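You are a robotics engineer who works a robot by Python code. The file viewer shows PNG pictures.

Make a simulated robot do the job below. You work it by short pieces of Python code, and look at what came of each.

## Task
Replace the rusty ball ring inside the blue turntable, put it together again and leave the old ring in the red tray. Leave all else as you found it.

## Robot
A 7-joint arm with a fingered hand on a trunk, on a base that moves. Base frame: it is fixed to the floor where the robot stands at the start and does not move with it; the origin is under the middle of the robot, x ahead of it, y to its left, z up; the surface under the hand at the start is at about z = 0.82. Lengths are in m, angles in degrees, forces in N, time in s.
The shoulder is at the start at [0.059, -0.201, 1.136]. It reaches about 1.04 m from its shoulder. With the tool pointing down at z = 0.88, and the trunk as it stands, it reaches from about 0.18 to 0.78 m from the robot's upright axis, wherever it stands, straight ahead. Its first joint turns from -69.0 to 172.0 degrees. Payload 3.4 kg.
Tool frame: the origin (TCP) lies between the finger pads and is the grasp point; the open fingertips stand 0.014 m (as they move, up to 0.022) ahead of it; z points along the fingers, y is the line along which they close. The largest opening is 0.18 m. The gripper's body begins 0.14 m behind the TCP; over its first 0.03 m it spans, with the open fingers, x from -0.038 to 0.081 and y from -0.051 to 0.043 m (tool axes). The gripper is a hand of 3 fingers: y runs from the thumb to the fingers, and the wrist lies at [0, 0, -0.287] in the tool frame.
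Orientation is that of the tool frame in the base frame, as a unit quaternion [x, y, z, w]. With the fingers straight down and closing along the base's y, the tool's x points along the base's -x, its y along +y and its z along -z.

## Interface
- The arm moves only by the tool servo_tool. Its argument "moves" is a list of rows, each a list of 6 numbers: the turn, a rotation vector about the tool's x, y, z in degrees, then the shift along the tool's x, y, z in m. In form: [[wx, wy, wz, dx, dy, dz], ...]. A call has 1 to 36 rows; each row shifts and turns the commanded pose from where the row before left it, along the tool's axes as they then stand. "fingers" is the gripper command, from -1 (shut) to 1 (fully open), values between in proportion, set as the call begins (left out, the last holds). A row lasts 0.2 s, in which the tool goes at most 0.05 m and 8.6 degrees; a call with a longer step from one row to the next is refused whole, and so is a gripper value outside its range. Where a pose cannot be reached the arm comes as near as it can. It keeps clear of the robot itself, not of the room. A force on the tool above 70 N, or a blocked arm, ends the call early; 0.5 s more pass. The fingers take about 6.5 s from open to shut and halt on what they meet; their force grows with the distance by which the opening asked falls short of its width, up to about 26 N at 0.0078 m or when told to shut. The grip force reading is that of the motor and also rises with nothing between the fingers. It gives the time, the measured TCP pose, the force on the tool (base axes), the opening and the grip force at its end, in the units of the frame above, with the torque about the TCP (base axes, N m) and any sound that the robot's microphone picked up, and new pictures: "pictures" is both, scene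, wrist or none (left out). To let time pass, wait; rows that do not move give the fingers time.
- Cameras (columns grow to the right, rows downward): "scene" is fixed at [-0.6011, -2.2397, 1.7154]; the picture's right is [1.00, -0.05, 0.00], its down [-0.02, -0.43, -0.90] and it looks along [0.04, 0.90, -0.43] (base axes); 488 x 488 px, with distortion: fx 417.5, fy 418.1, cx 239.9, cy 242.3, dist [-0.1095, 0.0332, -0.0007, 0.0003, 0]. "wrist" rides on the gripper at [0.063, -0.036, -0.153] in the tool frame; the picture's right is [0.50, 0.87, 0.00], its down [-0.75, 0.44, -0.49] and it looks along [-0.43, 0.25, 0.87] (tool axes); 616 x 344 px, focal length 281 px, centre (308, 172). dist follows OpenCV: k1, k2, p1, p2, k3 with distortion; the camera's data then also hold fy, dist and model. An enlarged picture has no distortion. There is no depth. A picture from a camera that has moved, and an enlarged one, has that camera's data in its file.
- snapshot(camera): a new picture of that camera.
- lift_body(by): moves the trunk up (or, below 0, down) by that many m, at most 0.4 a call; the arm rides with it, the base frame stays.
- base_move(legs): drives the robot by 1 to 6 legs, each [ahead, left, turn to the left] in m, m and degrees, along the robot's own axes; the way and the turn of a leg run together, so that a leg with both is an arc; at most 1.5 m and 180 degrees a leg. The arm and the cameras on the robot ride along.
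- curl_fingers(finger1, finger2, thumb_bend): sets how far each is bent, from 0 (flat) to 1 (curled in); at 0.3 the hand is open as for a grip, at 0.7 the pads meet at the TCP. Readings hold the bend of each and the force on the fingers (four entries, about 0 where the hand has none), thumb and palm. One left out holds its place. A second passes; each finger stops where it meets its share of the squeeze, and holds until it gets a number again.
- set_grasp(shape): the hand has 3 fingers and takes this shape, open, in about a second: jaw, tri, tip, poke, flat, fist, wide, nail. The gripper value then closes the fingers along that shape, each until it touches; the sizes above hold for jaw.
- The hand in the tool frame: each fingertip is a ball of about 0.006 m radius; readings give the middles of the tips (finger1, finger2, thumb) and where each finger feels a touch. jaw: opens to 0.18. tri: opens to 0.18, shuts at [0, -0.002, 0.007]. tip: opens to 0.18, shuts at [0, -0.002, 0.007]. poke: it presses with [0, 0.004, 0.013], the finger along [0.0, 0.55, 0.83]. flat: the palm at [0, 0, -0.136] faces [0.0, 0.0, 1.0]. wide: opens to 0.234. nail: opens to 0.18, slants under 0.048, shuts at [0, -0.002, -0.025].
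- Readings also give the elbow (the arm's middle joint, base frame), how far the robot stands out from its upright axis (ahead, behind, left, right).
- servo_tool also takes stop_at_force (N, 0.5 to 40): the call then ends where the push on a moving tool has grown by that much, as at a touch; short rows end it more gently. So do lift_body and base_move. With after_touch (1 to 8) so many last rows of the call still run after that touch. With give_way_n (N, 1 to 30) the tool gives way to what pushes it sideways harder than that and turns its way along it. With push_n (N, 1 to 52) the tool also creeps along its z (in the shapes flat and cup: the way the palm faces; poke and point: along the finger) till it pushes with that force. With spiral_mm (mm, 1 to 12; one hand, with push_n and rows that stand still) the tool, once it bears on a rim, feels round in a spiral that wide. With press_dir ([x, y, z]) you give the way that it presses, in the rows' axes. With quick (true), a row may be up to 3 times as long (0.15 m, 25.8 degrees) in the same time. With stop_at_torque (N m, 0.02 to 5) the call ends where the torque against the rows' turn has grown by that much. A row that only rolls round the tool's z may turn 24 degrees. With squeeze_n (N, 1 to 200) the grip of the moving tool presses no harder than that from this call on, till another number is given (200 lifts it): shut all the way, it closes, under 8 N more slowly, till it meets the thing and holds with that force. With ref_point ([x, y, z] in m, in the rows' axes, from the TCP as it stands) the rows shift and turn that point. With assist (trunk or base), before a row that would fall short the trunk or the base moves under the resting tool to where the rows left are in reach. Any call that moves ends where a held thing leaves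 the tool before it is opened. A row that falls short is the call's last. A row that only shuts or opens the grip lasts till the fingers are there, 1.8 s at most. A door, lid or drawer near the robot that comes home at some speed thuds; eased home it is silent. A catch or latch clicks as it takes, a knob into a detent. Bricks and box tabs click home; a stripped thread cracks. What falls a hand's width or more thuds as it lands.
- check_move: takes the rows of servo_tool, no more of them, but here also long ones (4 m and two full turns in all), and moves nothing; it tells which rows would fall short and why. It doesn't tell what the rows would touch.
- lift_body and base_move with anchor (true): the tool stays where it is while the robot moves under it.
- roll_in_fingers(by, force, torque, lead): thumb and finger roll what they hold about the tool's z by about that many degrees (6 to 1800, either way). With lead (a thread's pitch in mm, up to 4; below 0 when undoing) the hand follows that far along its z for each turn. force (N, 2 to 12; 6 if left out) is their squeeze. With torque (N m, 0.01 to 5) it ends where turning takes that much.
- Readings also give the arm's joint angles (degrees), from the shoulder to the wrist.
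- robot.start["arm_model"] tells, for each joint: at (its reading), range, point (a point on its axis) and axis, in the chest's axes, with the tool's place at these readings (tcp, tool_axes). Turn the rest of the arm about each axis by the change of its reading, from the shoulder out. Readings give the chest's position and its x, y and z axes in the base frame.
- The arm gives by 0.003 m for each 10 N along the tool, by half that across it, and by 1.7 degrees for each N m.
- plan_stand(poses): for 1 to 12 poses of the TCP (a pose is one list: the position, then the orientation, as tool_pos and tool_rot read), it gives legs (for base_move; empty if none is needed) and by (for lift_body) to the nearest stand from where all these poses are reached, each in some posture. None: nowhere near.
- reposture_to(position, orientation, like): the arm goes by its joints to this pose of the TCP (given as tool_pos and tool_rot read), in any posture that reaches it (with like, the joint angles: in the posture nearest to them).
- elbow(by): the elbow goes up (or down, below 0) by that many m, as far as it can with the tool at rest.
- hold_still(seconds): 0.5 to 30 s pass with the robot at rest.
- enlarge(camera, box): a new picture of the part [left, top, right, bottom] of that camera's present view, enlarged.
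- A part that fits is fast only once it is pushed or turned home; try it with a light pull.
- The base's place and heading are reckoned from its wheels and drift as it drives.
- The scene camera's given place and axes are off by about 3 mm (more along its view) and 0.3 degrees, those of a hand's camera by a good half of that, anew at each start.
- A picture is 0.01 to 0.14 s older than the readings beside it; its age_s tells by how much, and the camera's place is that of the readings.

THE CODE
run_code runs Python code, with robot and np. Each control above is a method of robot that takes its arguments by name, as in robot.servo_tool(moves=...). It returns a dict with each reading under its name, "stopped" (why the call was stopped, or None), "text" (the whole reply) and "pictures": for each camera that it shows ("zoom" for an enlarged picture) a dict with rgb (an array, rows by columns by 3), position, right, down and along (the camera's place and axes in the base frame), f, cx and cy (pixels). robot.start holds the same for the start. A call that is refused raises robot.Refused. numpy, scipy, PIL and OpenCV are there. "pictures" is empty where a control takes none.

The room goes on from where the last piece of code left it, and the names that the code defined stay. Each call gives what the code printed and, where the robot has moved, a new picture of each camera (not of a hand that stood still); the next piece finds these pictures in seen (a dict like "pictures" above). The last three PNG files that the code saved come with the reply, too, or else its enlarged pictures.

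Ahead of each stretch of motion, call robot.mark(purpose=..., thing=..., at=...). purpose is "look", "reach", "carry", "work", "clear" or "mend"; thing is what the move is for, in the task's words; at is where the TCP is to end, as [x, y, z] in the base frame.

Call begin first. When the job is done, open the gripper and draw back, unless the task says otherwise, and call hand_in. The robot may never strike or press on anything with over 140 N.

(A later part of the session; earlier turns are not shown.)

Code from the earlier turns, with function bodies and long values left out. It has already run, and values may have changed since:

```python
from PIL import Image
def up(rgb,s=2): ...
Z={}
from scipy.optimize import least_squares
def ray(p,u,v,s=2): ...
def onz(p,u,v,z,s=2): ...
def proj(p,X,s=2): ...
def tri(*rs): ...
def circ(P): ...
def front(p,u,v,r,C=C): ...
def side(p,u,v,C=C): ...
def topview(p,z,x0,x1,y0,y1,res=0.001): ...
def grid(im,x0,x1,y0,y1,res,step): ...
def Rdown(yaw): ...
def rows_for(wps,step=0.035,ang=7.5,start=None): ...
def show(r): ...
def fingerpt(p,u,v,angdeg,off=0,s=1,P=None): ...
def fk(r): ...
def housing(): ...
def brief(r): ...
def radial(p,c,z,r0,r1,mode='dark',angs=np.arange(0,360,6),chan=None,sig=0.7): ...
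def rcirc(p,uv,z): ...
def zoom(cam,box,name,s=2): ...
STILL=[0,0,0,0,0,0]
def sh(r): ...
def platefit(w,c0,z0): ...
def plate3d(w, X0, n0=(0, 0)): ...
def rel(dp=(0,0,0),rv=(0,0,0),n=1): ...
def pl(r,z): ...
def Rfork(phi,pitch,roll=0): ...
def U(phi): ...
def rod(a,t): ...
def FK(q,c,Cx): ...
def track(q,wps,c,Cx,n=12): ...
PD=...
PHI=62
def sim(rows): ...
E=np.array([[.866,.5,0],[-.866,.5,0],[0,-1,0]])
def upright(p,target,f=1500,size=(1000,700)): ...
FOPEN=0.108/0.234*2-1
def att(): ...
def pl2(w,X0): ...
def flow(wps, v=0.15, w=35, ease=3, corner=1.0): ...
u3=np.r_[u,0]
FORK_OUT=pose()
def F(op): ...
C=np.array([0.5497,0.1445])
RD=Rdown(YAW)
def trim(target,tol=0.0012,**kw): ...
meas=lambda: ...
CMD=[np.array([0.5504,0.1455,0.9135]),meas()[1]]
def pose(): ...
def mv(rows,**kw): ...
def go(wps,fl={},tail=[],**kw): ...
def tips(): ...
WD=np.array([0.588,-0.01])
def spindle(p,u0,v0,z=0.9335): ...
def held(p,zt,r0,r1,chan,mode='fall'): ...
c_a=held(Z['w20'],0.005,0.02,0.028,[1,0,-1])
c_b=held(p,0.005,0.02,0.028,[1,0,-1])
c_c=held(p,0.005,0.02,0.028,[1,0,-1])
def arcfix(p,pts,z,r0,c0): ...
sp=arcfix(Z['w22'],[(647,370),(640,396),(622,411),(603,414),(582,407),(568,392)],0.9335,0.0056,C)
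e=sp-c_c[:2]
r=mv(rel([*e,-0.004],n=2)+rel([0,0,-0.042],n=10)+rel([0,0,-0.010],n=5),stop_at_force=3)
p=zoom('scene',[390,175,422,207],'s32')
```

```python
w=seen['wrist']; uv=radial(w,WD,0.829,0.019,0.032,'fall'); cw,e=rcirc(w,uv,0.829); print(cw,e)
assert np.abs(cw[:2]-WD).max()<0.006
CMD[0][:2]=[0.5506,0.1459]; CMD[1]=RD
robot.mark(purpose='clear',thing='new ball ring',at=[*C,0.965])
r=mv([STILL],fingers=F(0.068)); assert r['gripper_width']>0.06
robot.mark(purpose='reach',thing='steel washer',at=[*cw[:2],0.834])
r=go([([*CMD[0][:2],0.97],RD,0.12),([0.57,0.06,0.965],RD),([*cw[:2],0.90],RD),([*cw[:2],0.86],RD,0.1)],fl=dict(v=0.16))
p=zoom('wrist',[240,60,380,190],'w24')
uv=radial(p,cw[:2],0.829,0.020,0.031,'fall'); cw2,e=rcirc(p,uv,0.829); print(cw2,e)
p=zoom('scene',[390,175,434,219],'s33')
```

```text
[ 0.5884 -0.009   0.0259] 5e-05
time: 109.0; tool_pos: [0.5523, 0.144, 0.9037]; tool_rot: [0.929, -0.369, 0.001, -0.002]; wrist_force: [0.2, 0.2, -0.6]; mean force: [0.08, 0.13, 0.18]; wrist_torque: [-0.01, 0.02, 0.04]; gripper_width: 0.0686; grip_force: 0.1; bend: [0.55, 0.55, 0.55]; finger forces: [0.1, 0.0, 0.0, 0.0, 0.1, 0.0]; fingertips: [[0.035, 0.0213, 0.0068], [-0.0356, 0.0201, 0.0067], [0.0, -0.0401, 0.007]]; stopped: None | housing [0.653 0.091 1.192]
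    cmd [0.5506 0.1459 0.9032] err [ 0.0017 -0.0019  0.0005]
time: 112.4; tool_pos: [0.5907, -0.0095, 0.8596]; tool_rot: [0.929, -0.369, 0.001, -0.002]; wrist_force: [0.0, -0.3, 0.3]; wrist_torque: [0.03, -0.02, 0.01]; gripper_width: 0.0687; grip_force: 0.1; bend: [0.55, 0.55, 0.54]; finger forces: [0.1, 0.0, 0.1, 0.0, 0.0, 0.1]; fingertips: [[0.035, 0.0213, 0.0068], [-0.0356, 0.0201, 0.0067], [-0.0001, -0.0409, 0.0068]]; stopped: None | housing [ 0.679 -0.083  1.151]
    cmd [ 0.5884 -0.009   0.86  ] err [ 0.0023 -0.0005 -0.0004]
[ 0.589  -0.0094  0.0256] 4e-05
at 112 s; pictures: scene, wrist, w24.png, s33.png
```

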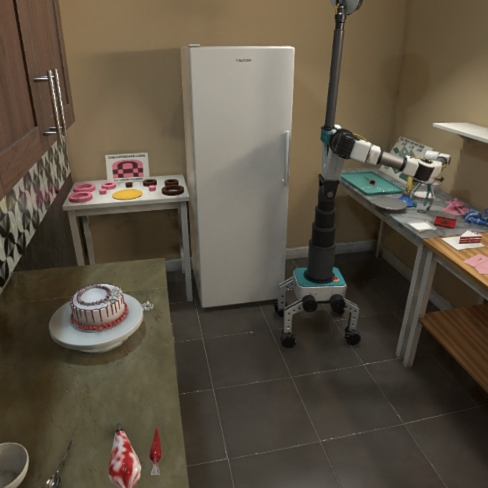

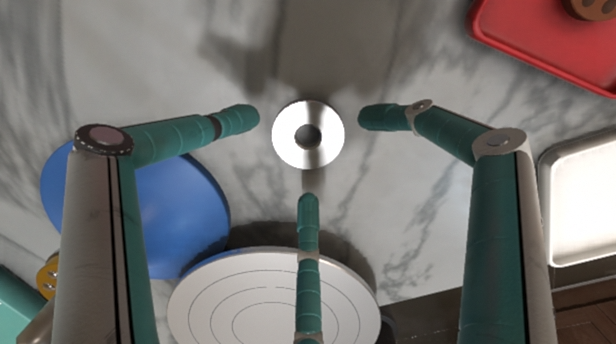

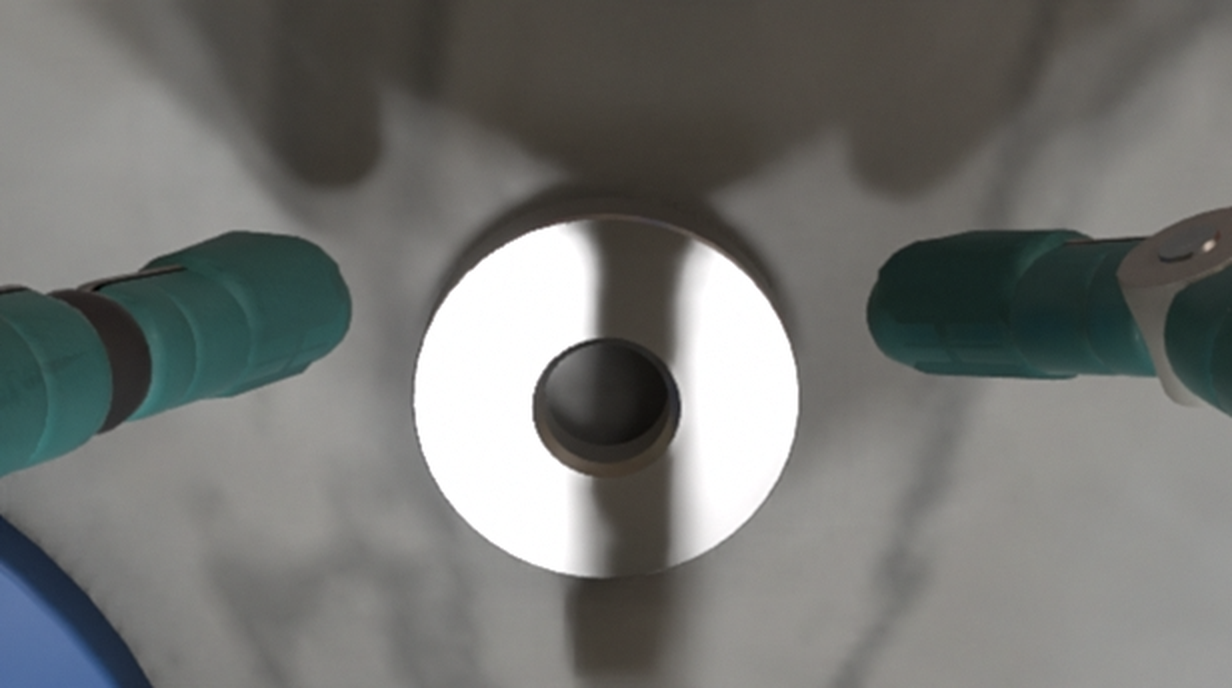

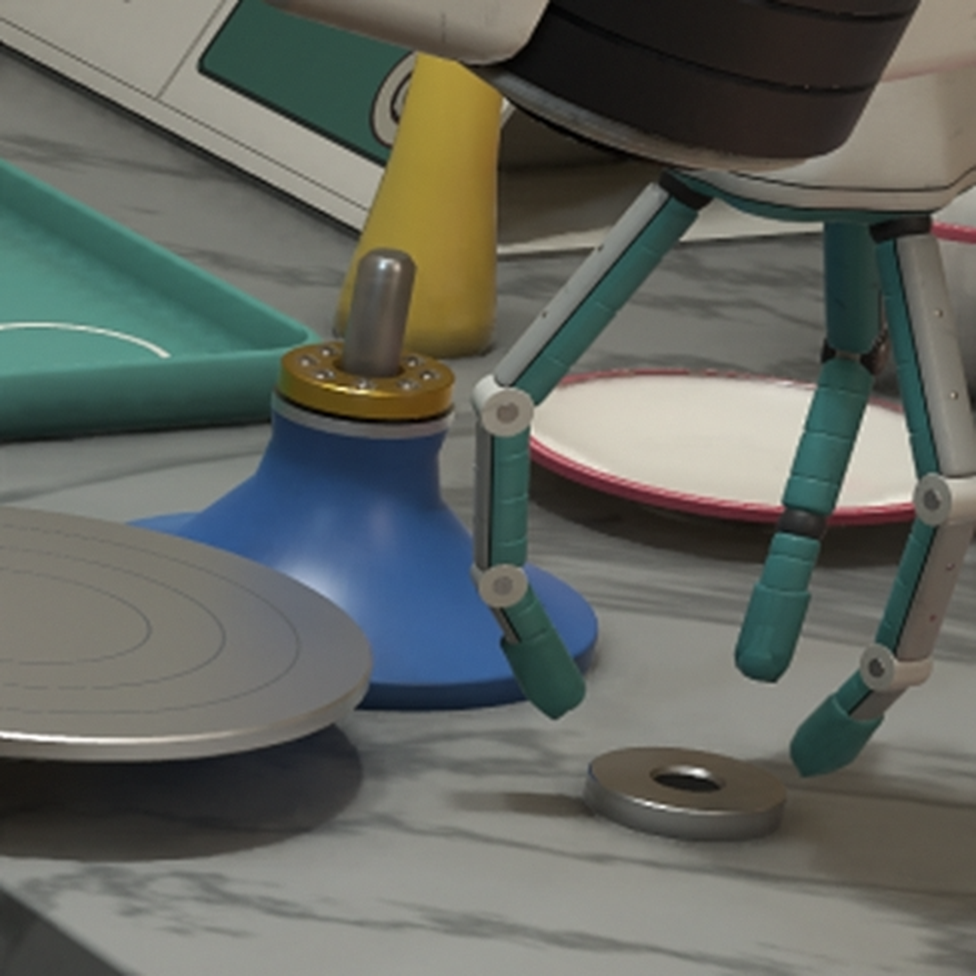

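```python
r=mv(rel([-0.0005,0.0003,-0.018],n=2)+rel([0,0,-0.013],n=6),stop_at_force=3,fingers=F(0.062))
assert meas()[0][2]<0.837
r=mv(rel([0,0,-0.0022])+[STILL]*4,fingers=-1,squeeze_n=8)
print(tips())
p=zoom('wrist',[240,90,380,200],'w25'); c_a=held(p,0.005,0.021,0.03,None)
robot.mark(purpose='carry',thing='steel washer',at=[*C,0.914])
r=mv([[0,0,0,0,0,-x] for x in (0.005,0.007,0.007)])
p=zoom('wrist',[240,90,380,200],'w26'); c_b=held(p,0.005,0.021,0.03,None)
p=zoom('scene',[405,195,437,227],'s34')
```

```text
time: 114.9; tool_pos: [0.5891, -0.0103, 0.8341]; tool_rot: [0.929, -0.369, 0.001, -0.001]; wrist_force: [-0.2, -0.1, 2.3]; wrist_torque: [-0.05, 0.04, 0.01]; gripper_width: 0.0621; grip_force: 0.0; bend: [0.56, 0.56, 0.56]; finger forces: [1.7, 0.1, 0.0, 0.1, 0.0, 0.1]; fingertips: [[0.0318, 0.0193, 0.0061], [-0.032, 0.0175, 0.0068], [-0.0004, -0.0371, 0.0073]]; touch: [[0.0329, 0.0204, 0.0143], None, None]; stopped: stopped in row 8: the force on the tool changed by as much as was asked; the commanded pose now lies on the row's line, as far along as the tool got | housing [ 0.677 -0.083  1.124]
   >> stopped in row 8: the force on the tool changed by as much as was asked; the commanded pose now lies on the row's line, as far along as the tool got
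    cmd [ 0.5891 -0.0103  0.8341] err [0. 0. 0.]
time: 116.3; tool_pos: [0.5891, -0.0104, 0.834]; tool_rot: [0.929, -0.369, 0.001, 0.0]; wrist_force: [0.0, -1.3, 5.8]; mean force: [-0.7, -1.14, 6.27]; wrist_torque: [-0.12, 0.08, -0.02]; gripper_width: 0.0464; grip_force: 8.2; bend: [0.6, 0.59, 0.6]; finger forces: [9.3, 8.9, 0.0, 0.0, 6.6, 0.0]; fingertips: [[0.0257, 0.0145, 0.0066], [-0.0269, 0.0152, 0.0068], [0.0003, -0.0283, 0.0072]]; touch: [[0.0228, 0.0145, 0.0099], [-0.0244, 0.0144, 0.0084], [0.0, -0.0243, 0.0072]]; stopped: None | housing [ 0.678 -0.082  1.125]
    cmd [ 0.5891 -0.0103  0.8319] err [ 0.     -0.0001  0.0021]
[[ 0.5978588  -0.03858708  0.82743709]
 [ 0.55911454 -0.00300502  0.82713877]
 [ 0.60874964  0.00997598  0.82682147]]
held centre [ 0.5869 -0.0098  0.0257] off [-0.0022  0.0006] 0.00015
time: 117.4; tool_pos: [0.5913, -0.0092, 0.8497]; tool_rot: [0.929, -0.369, 0.001, -0.002]; wrist_force: [0.6, 1.1, -1.5]; wrist_torque: [0.02, -0.03, -0.01]; gripper_width: 0.046; grip_force: 8.7; bend: [0.6, 0.59, 0.6]; finger forces: [7.3, 7.3, 0.1, 0.0, 7.2, 0.0]; fingertips: [[0.0251, 0.0151, 0.0069], [-0.0269, 0.0152, 0.0068], [0.0003, -0.0283, 0.0072]]; touch: [[0.0217, 0.0128, 0.0065], [-0.0229, 0.0124, 0.0069], [0.0, -0.0243, 0.0067]]; stopped: None | housing [ 0.679 -0.082  1.139]
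    cmd [ 0.5891 -0.0103  0.8509] err [ 0.0022  0.0011 -0.0012]
held centre [ 0.5897 -0.0102  0.0256] off [-0.0016 -0.001 ] 0.00021
at 117 s; pictures: scene, wrist, w25.png, w26.png, s34.png
```

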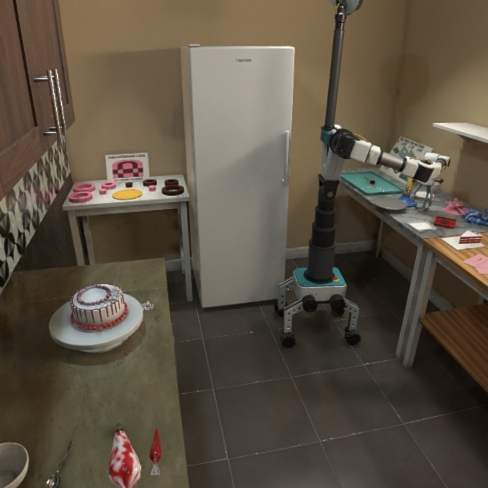

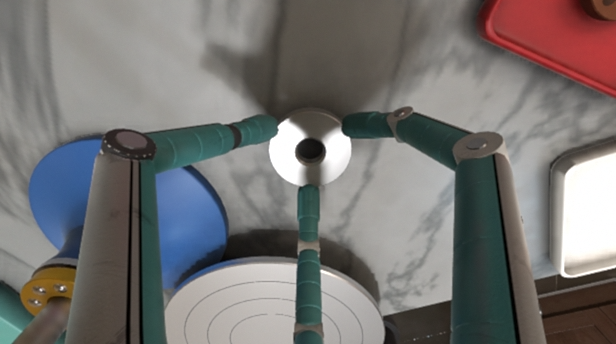

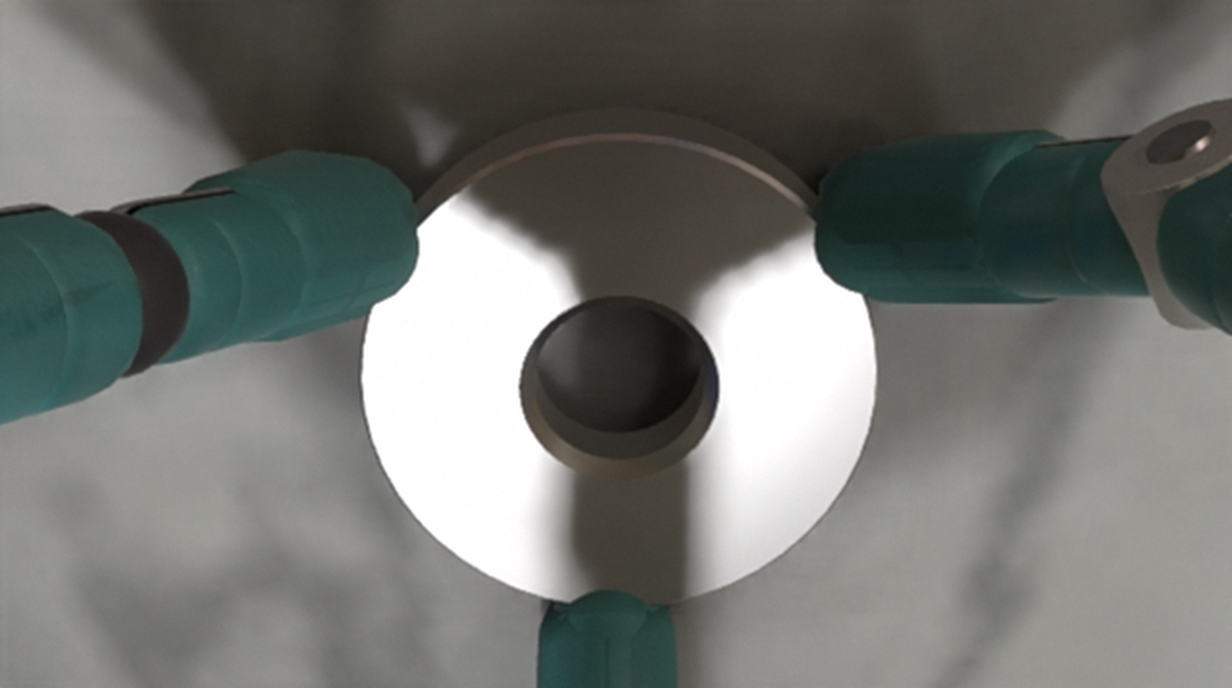

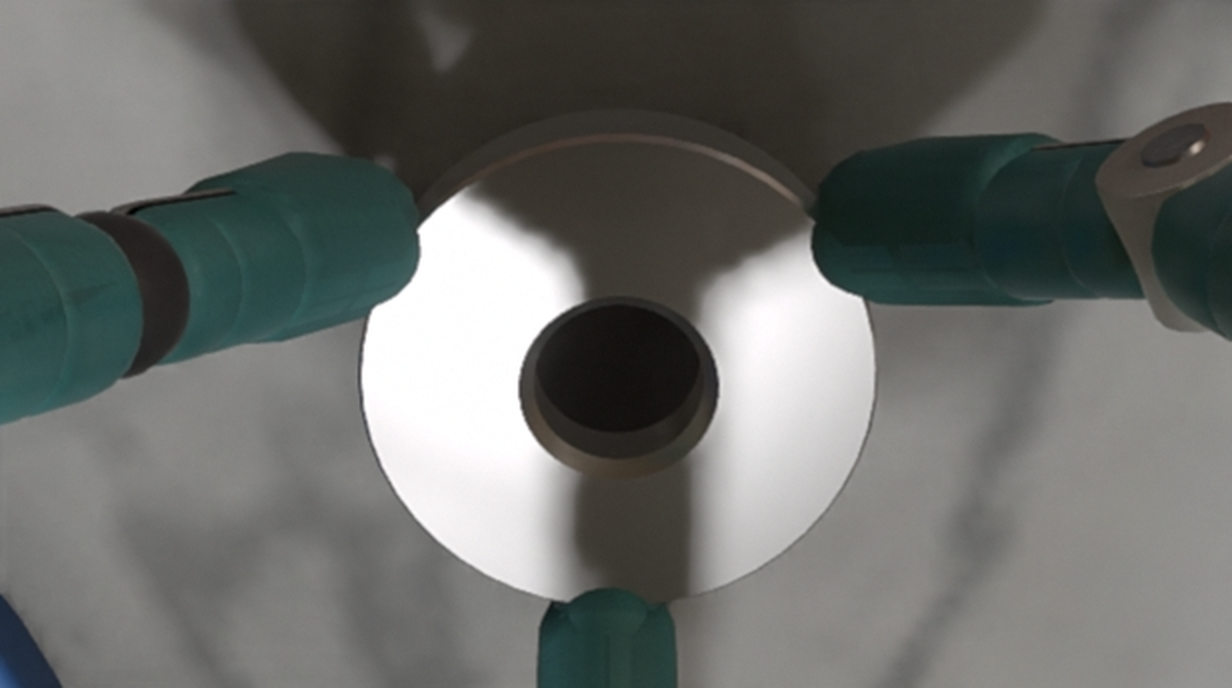

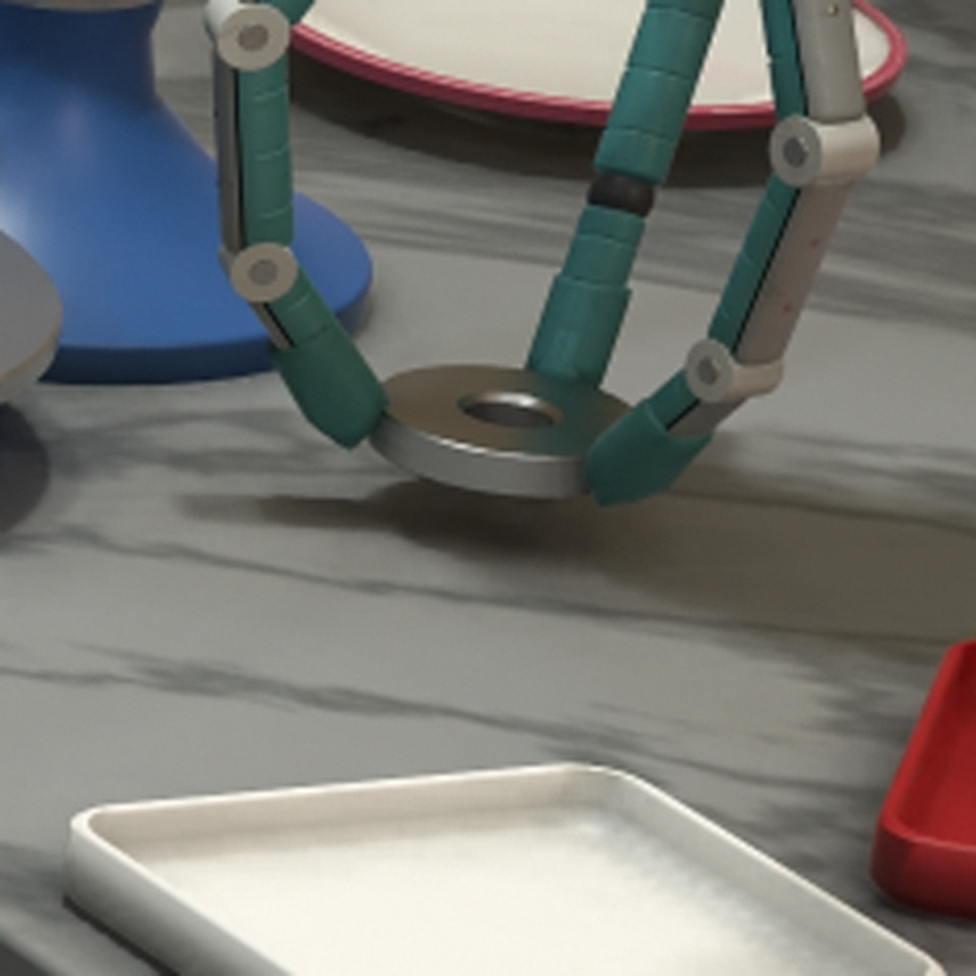

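```python
T=C+[0.0008,0.0015]
r=go([([0.58,0.0,0.91],RD),([0.562,0.07,0.968],RD),([*T,0.968],RD),([*T,0.955],RD,0.05)],fl=dict(v=0.14),tail=[STILL])
p=zoom('wrist',[240,70,380,200],'w27'); c_c=held(p,0.005,0.021,0.03,[1,0,0],'edge')
p=zoom('scene',[390,175,422,207],'s35')
```

```text
time: 120.4; tool_pos: [0.5496, 0.1473, 0.9559]; tool_rot: [0.931, -0.365, -0.002, 0.001]; wrist_force: [0.2, -0.3, -1.0]; wrist_torque: [-0.01, 0.0, 0.02]; gripper_width: 0.046; grip_force: 8.1; bend: [0.6, 0.59, 0.6]; finger forces: [7.7, 7.4, 0.0, 0.0, 6.9, 0.0]; fingertips: [[0.0251, 0.0151, 0.0069], [-0.026, 0.0163, 0.007], [0.0003, -0.0269, 0.0068]]; touch: [[0.0218, 0.0129, 0.0066], [-0.0233, 0.0133, 0.0064], [-0.0004, -0.0247, 0.0077]]; stopped: None | housing [0.652 0.096 1.243]
    cmd [0.5505 0.146  0.955 ] err [-0.0009  0.0013  0.0009]
held centre [0.5464 0.1453 0.0257] off [-0.0032 -0.002 ] 0.00019
at 120 s; pictures: scene, wrist, w27.png, s35.png
```

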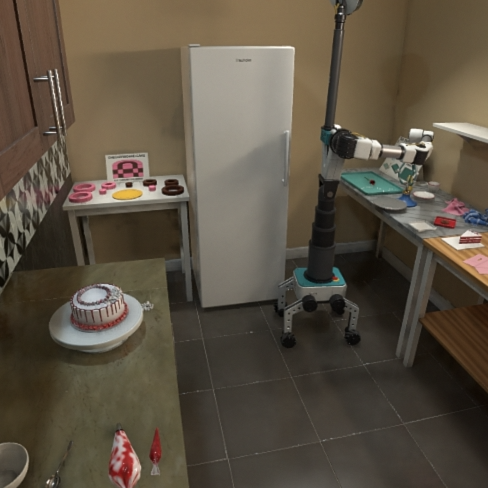

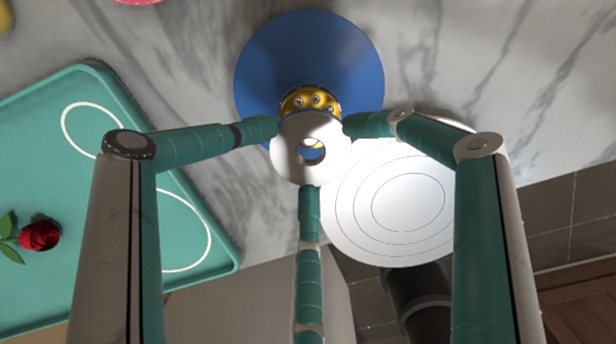

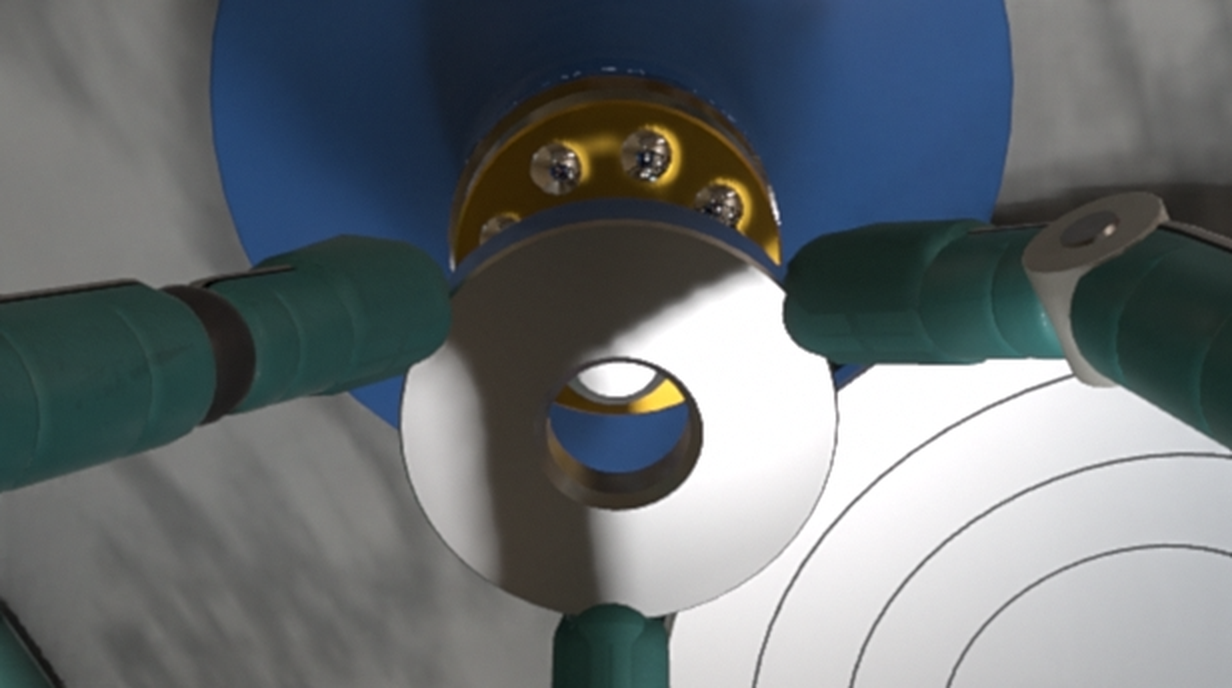

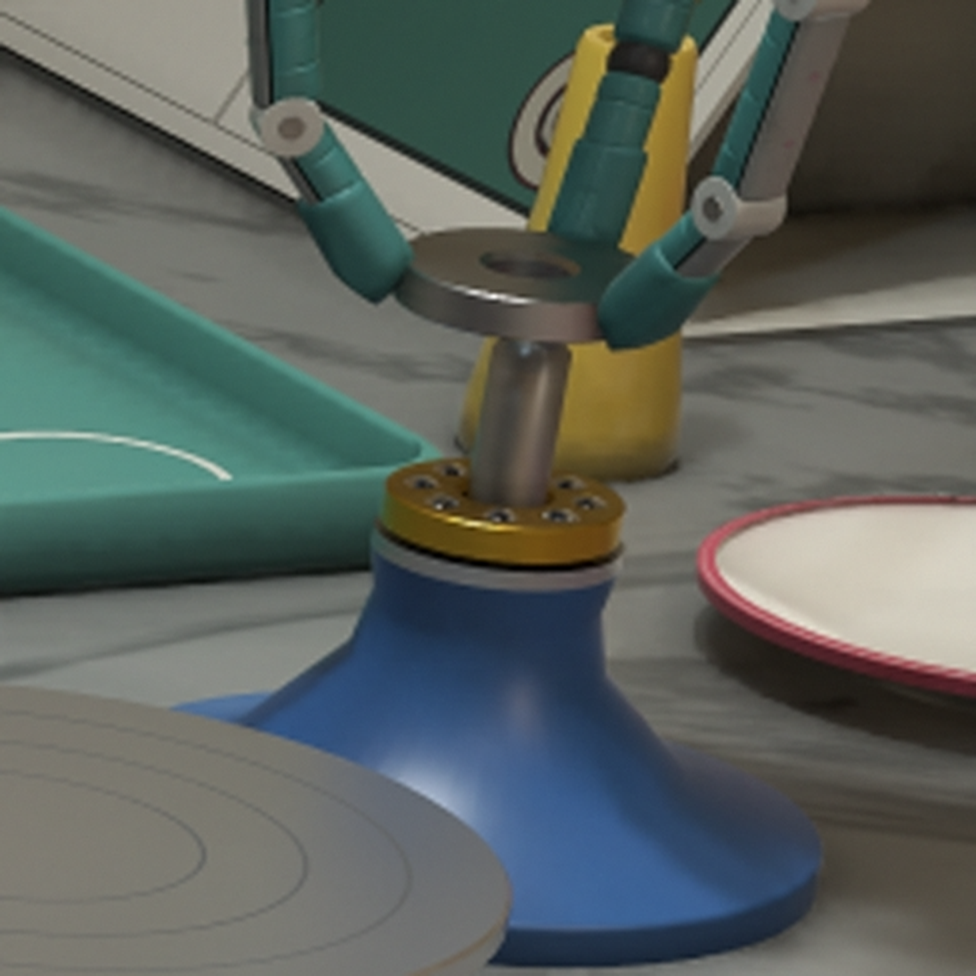

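```python
sp=arcfix(Z['w27'],[(657,374),(645,390),(630,397),(615,399),(598,394),(579,378)],0.9335,0.0056,C); print(sp)
e=sp-c_c[:2]; print(e); assert np.abs(e).max()<0.0045
r=mv(rel([*(e*0.85),-0.003],n=2)+rel([0,0,-0.033],n=8)+rel([0,0,-0.009],n=4),stop_at_force=3)
p=zoom('wrist',[240,70,380,200],'w28')
p=zoom('scene',[390,175,422,207],'s36')
```

```text
[0.54856497 0.14497291]
[ 0.00216497 -0.00032709]
time: 122.2; tool_pos: [0.5511, 0.1459, 0.9433]; tool_rot: [0.931, -0.365, 0.0, 0.001]; wrist_force: [1.2, -0.3, -0.8]; wrist_torque: [0.02, 0.01, -0.02]; gripper_width: 0.0461; grip_force: 7.8; bend: [0.6, 0.6, 0.6]; finger forces: [7.9, 7.3, 0.0, 0.0, 7.8, 0.0]; fingertips: [[0.0265, 0.0149, 0.0066], [-0.0258, 0.0157, 0.0067], [0.0003, -0.0281, 0.0067]]; touch: [[0.0223, 0.013, 0.0071], [-0.0226, 0.0134, 0.0074], [-0.0006, -0.0235, 0.0067]]; stopped: stopped in row 6: the force on the tool changed by as much as was asked; the commanded pose now lies on the row's line, as far along as the tool got | housing [0.654 0.094 1.232]
   >> stopped in row 6: the force on the tool changed by as much as was asked; the commanded pose now lies on the row's line, as far along as the tool got
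    cmd [0.5511 0.1459 0.9433] err [0. 0. 0.]
at 122 s; pictures: scene, wrist, w28.png, s36.png
```

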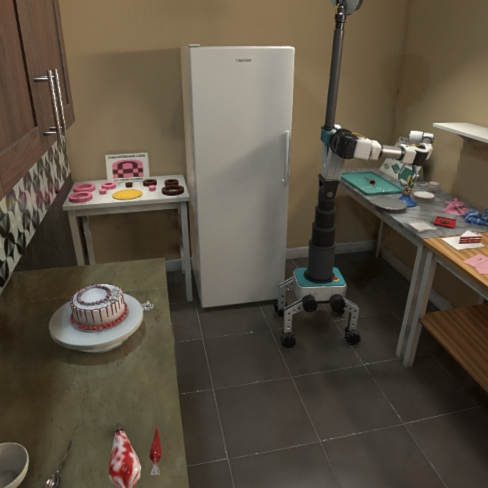

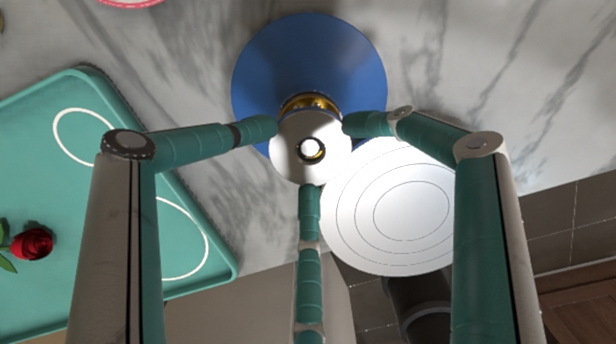

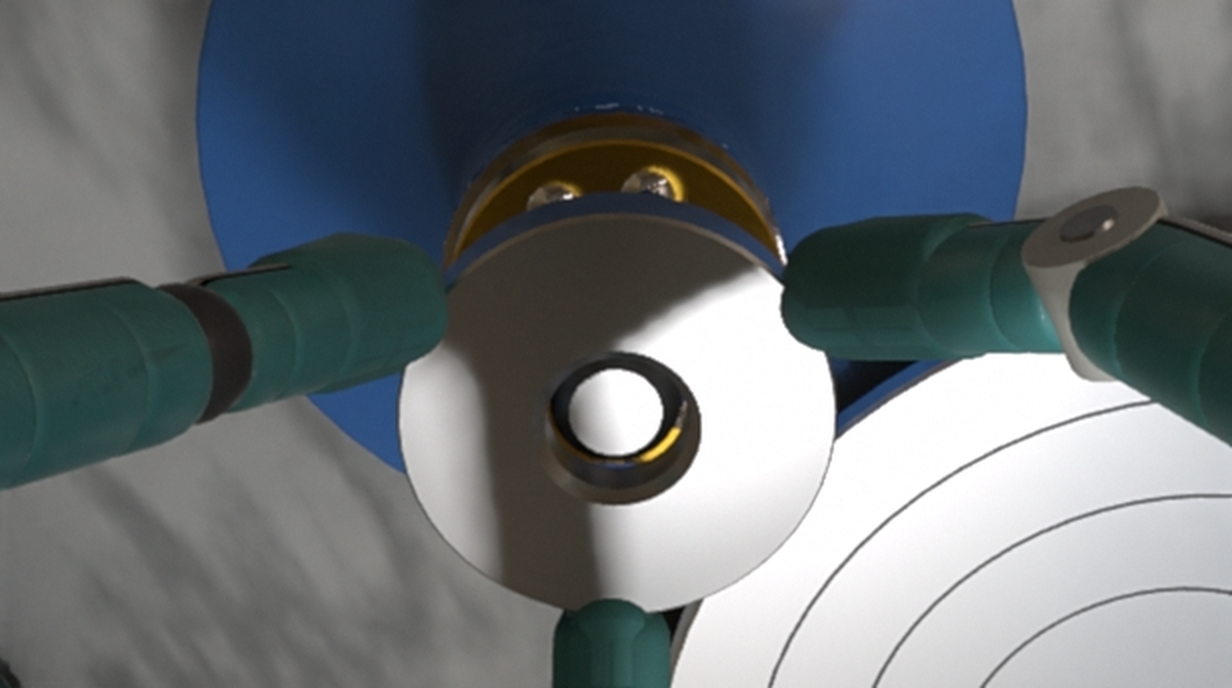

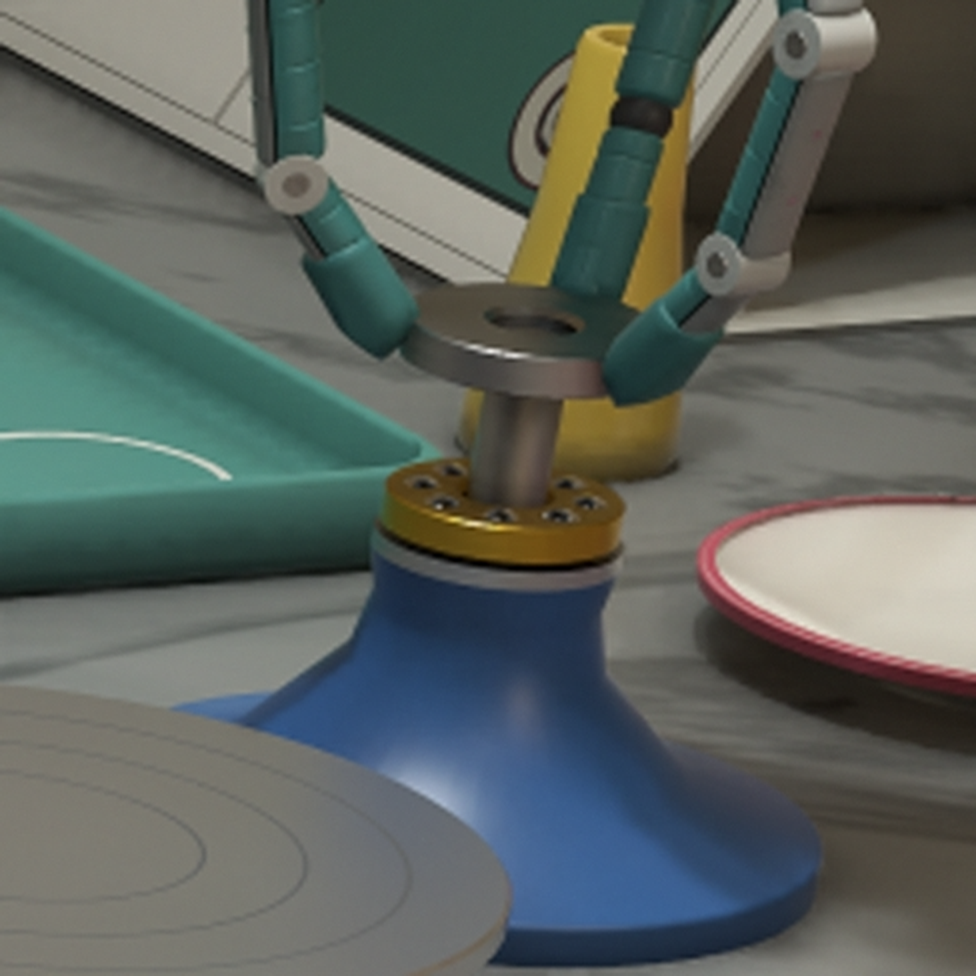

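```python
print(spindle(Z['w28'],615,412)); held(Z['w28'],0.005,0.021,0.03,[1,0,0],'edge')
r=mv(rel([0.0007,0.0003,-0.003],n=2)+rel([0,0,-0.022],n=6)+rel([0,0,-0.009],n=4),stop_at_force=5)
p=zoom('wrist',[240,70,380,200],'w29')
p=zoom('scene',[390,175,422,207],'s37')
```

```text
(array([0.549 , 0.1454, 0.0057]), 3e-05)
held centre [0.549  0.1452 0.0257] off [-0.0021 -0.0007] 0.00017
time: 125.3; tool_pos: [0.5529, 0.1465, 0.9139]; tool_rot: [0.931, -0.364, -0.002, 0.001]; wrist_force: [-0.6, -1.1, 0.6]; wrist_torque: [0.04, -0.02, 0.02]; gripper_width: 0.0465; grip_force: 8.0; bend: [0.6, 0.59, 0.6]; finger forces: [8.2, 7.7, 0.0, 0.0, 6.5, 0.0]; fingertips: [[0.0256, 0.015, 0.0071], [-0.0261, 0.0158, 0.0066], [0.0008, -0.0271, 0.0064]]; touch: [[0.022, 0.0139, 0.0064], [-0.0231, 0.0144, 0.007], [0.0006, -0.0228, 0.0077]]; stopped: stopped in row 12: the force on the tool changed by as much as was asked; the commanded pose now lies on the row's line, as far along as the tool got | housing [0.655 0.093 1.204]
   >> stopped in row 12: the force on the tool changed by as much as was asked; the commanded pose now lies on the row's line, as far along as the tool got
    cmd [0.5529 0.1465 0.9139] err [0. 0. 0.]
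at 125 s; pictures: scene, wrist, w29.png, s37.png
```

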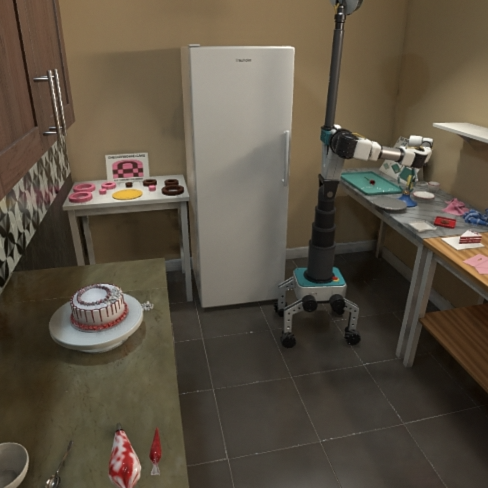

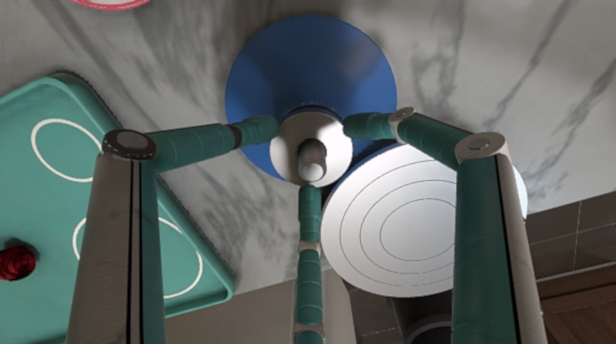

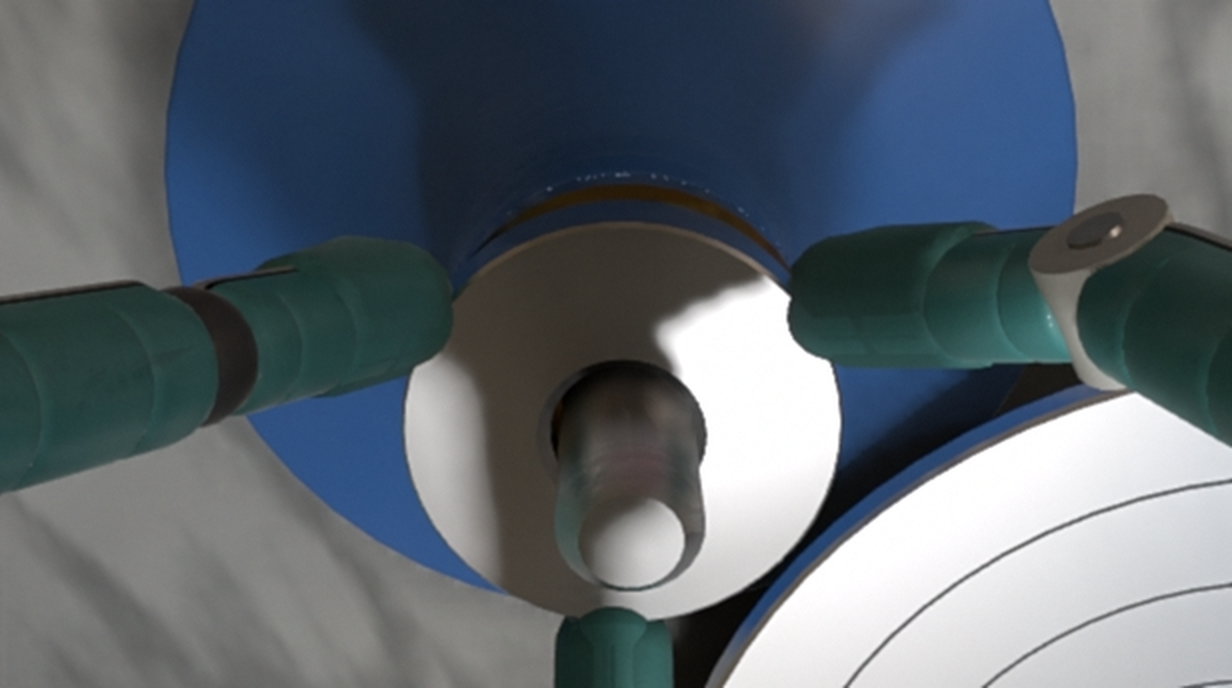

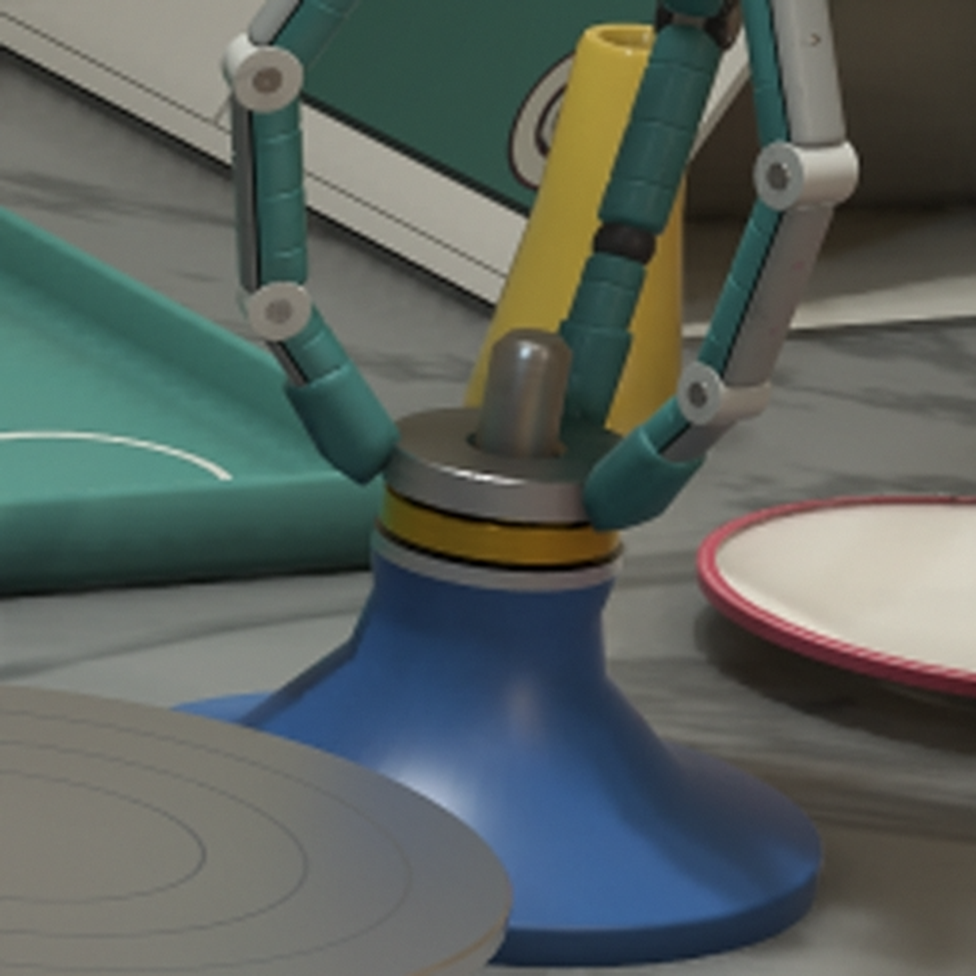

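```python
CMD[0][:2]=[0.5528,0.146]; CMD[1]=RD
robot.mark(purpose='clear',thing='steel washer',at=[*C,0.98])
r=mv([STILL],fingers=F(0.068)); assert r['gripper_width']>0.06
robot.mark(purpose='reach',thing='plate of the blue turntable',at=[0.423,0.074,0.869])
Q0=Rfork(PHI,0); po=FORK_OUT[0]-u3*0.005
wps=[([*CMD[0][:2],0.98],RD),([0.50,0.09,0.99],Rfork(55,65)),(po+[0,0,0.06],Q0),(po+[0,0,0.018],Q0,0.08)]
rows=flow(wps,v=0.12,w=30)
for p,R in sim(rows)[4:]:
    T=np.r_[R.apply(E*0.06+[0,0,0.007])+p,R.apply(E*0.075+[0,0,-0.03])+p]
    d1=np.hypot(np.maximum(np.linalg.norm(T[:,:2]-PD,axis=1)-0.1,0),np.maximum(T[:,2]-0.855,0)).min()
    d2=np.hypot(np.maximum(np.linalg.norm(T[:,:2]-C,axis=1)-0.026,0),np.maximum(T[:,2]-0.933,0)).min()
    assert min(d1,d2)>0.015
r=go(wps,fl=dict(v=0.12,w=30),fingers=FOPEN,tail=[STILL],pictures='wrist'); print(att(),r['elbow'],tips())
p=zoom('scene',[395,183,417,205],'s38')
p=zoom('wrist',[230,0,470,215],'w30')
V2=upright(p,[*PD,0.85],1100); Image.fromarray(V2['rgb']).save('v.png')
print(plate3d(p,[0.4155,0.063,0.8545]))
```

```text
time: 126.5; tool_pos: [0.553, 0.1467, 0.9135]; tool_rot: [0.931, -0.365, -0.002, 0.0]; wrist_force: [0.3, 0.3, -0.2]; mean force: [-0.17, -0.54, 0.44]; wrist_torque: [0.01, -0.02, 0.0]; gripper_width: 0.0676; grip_force: 0.0; bend: [0.55, 0.55, 0.55]; finger forces: [0.0, 0.0, 0.1, 0.1, 0.1, 0.0]; fingertips: [[0.0345, 0.0193, 0.007], [-0.0337, 0.0199, 0.007], [-0.0006, -0.0401, 0.0073]]; stopped: None | housing [0.656 0.093 1.204]
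    cmd [0.5528 0.146  0.9139] err [ 0.0002  0.0007 -0.0004]
time: 131.9; tool_pos: [0.361, -0.0386, 0.8875]; tool_rot: [-0.686, 0.171, -0.169, 0.687]; wrist_force: [0.0, -0.3, -0.2]; wrist_torque: [0.0, 0.02, -0.01]; gripper_width: 0.1071; grip_force: 0.1; bend: [0.46, 0.46, 0.46]; finger forces: [0.0, 0.0, 0.0, 0.0, 0.1, 0.0]; fingertips: [[0.0521, 0.03, 0.0071], [-0.0516, 0.0305, 0.0061], [0.0002, -0.0608, 0.0067]]; stopped: None | housing [ 0.33  -0.345  0.902]
    cmd [ 0.362  -0.0393  0.8869] err [-0.001   0.0007  0.0006]
{'phi': np.float64(62.0), 'pitch': np.float64(0.0), 'roll': np.float64(-0.0), 'q': [32.1, 68.7, -84.3, 113.8, -142.0, -33.9, 5.5]} [0.1178, -0.548, 1.1114] [[ 0.41032031 -0.05657119  0.85734435]
 [ 0.31813619 -0.00906334  0.85716356]
 [ 0.36444968 -0.03289235  0.94830372]]
{'c': array([0.4164, 0.0647, 0.8542]), 'tilt': array([0.14, 0.07]), 'err': 0.00018}
at 132 s; pictures: scene, wrist, s38.png, w30.png, v.png
```

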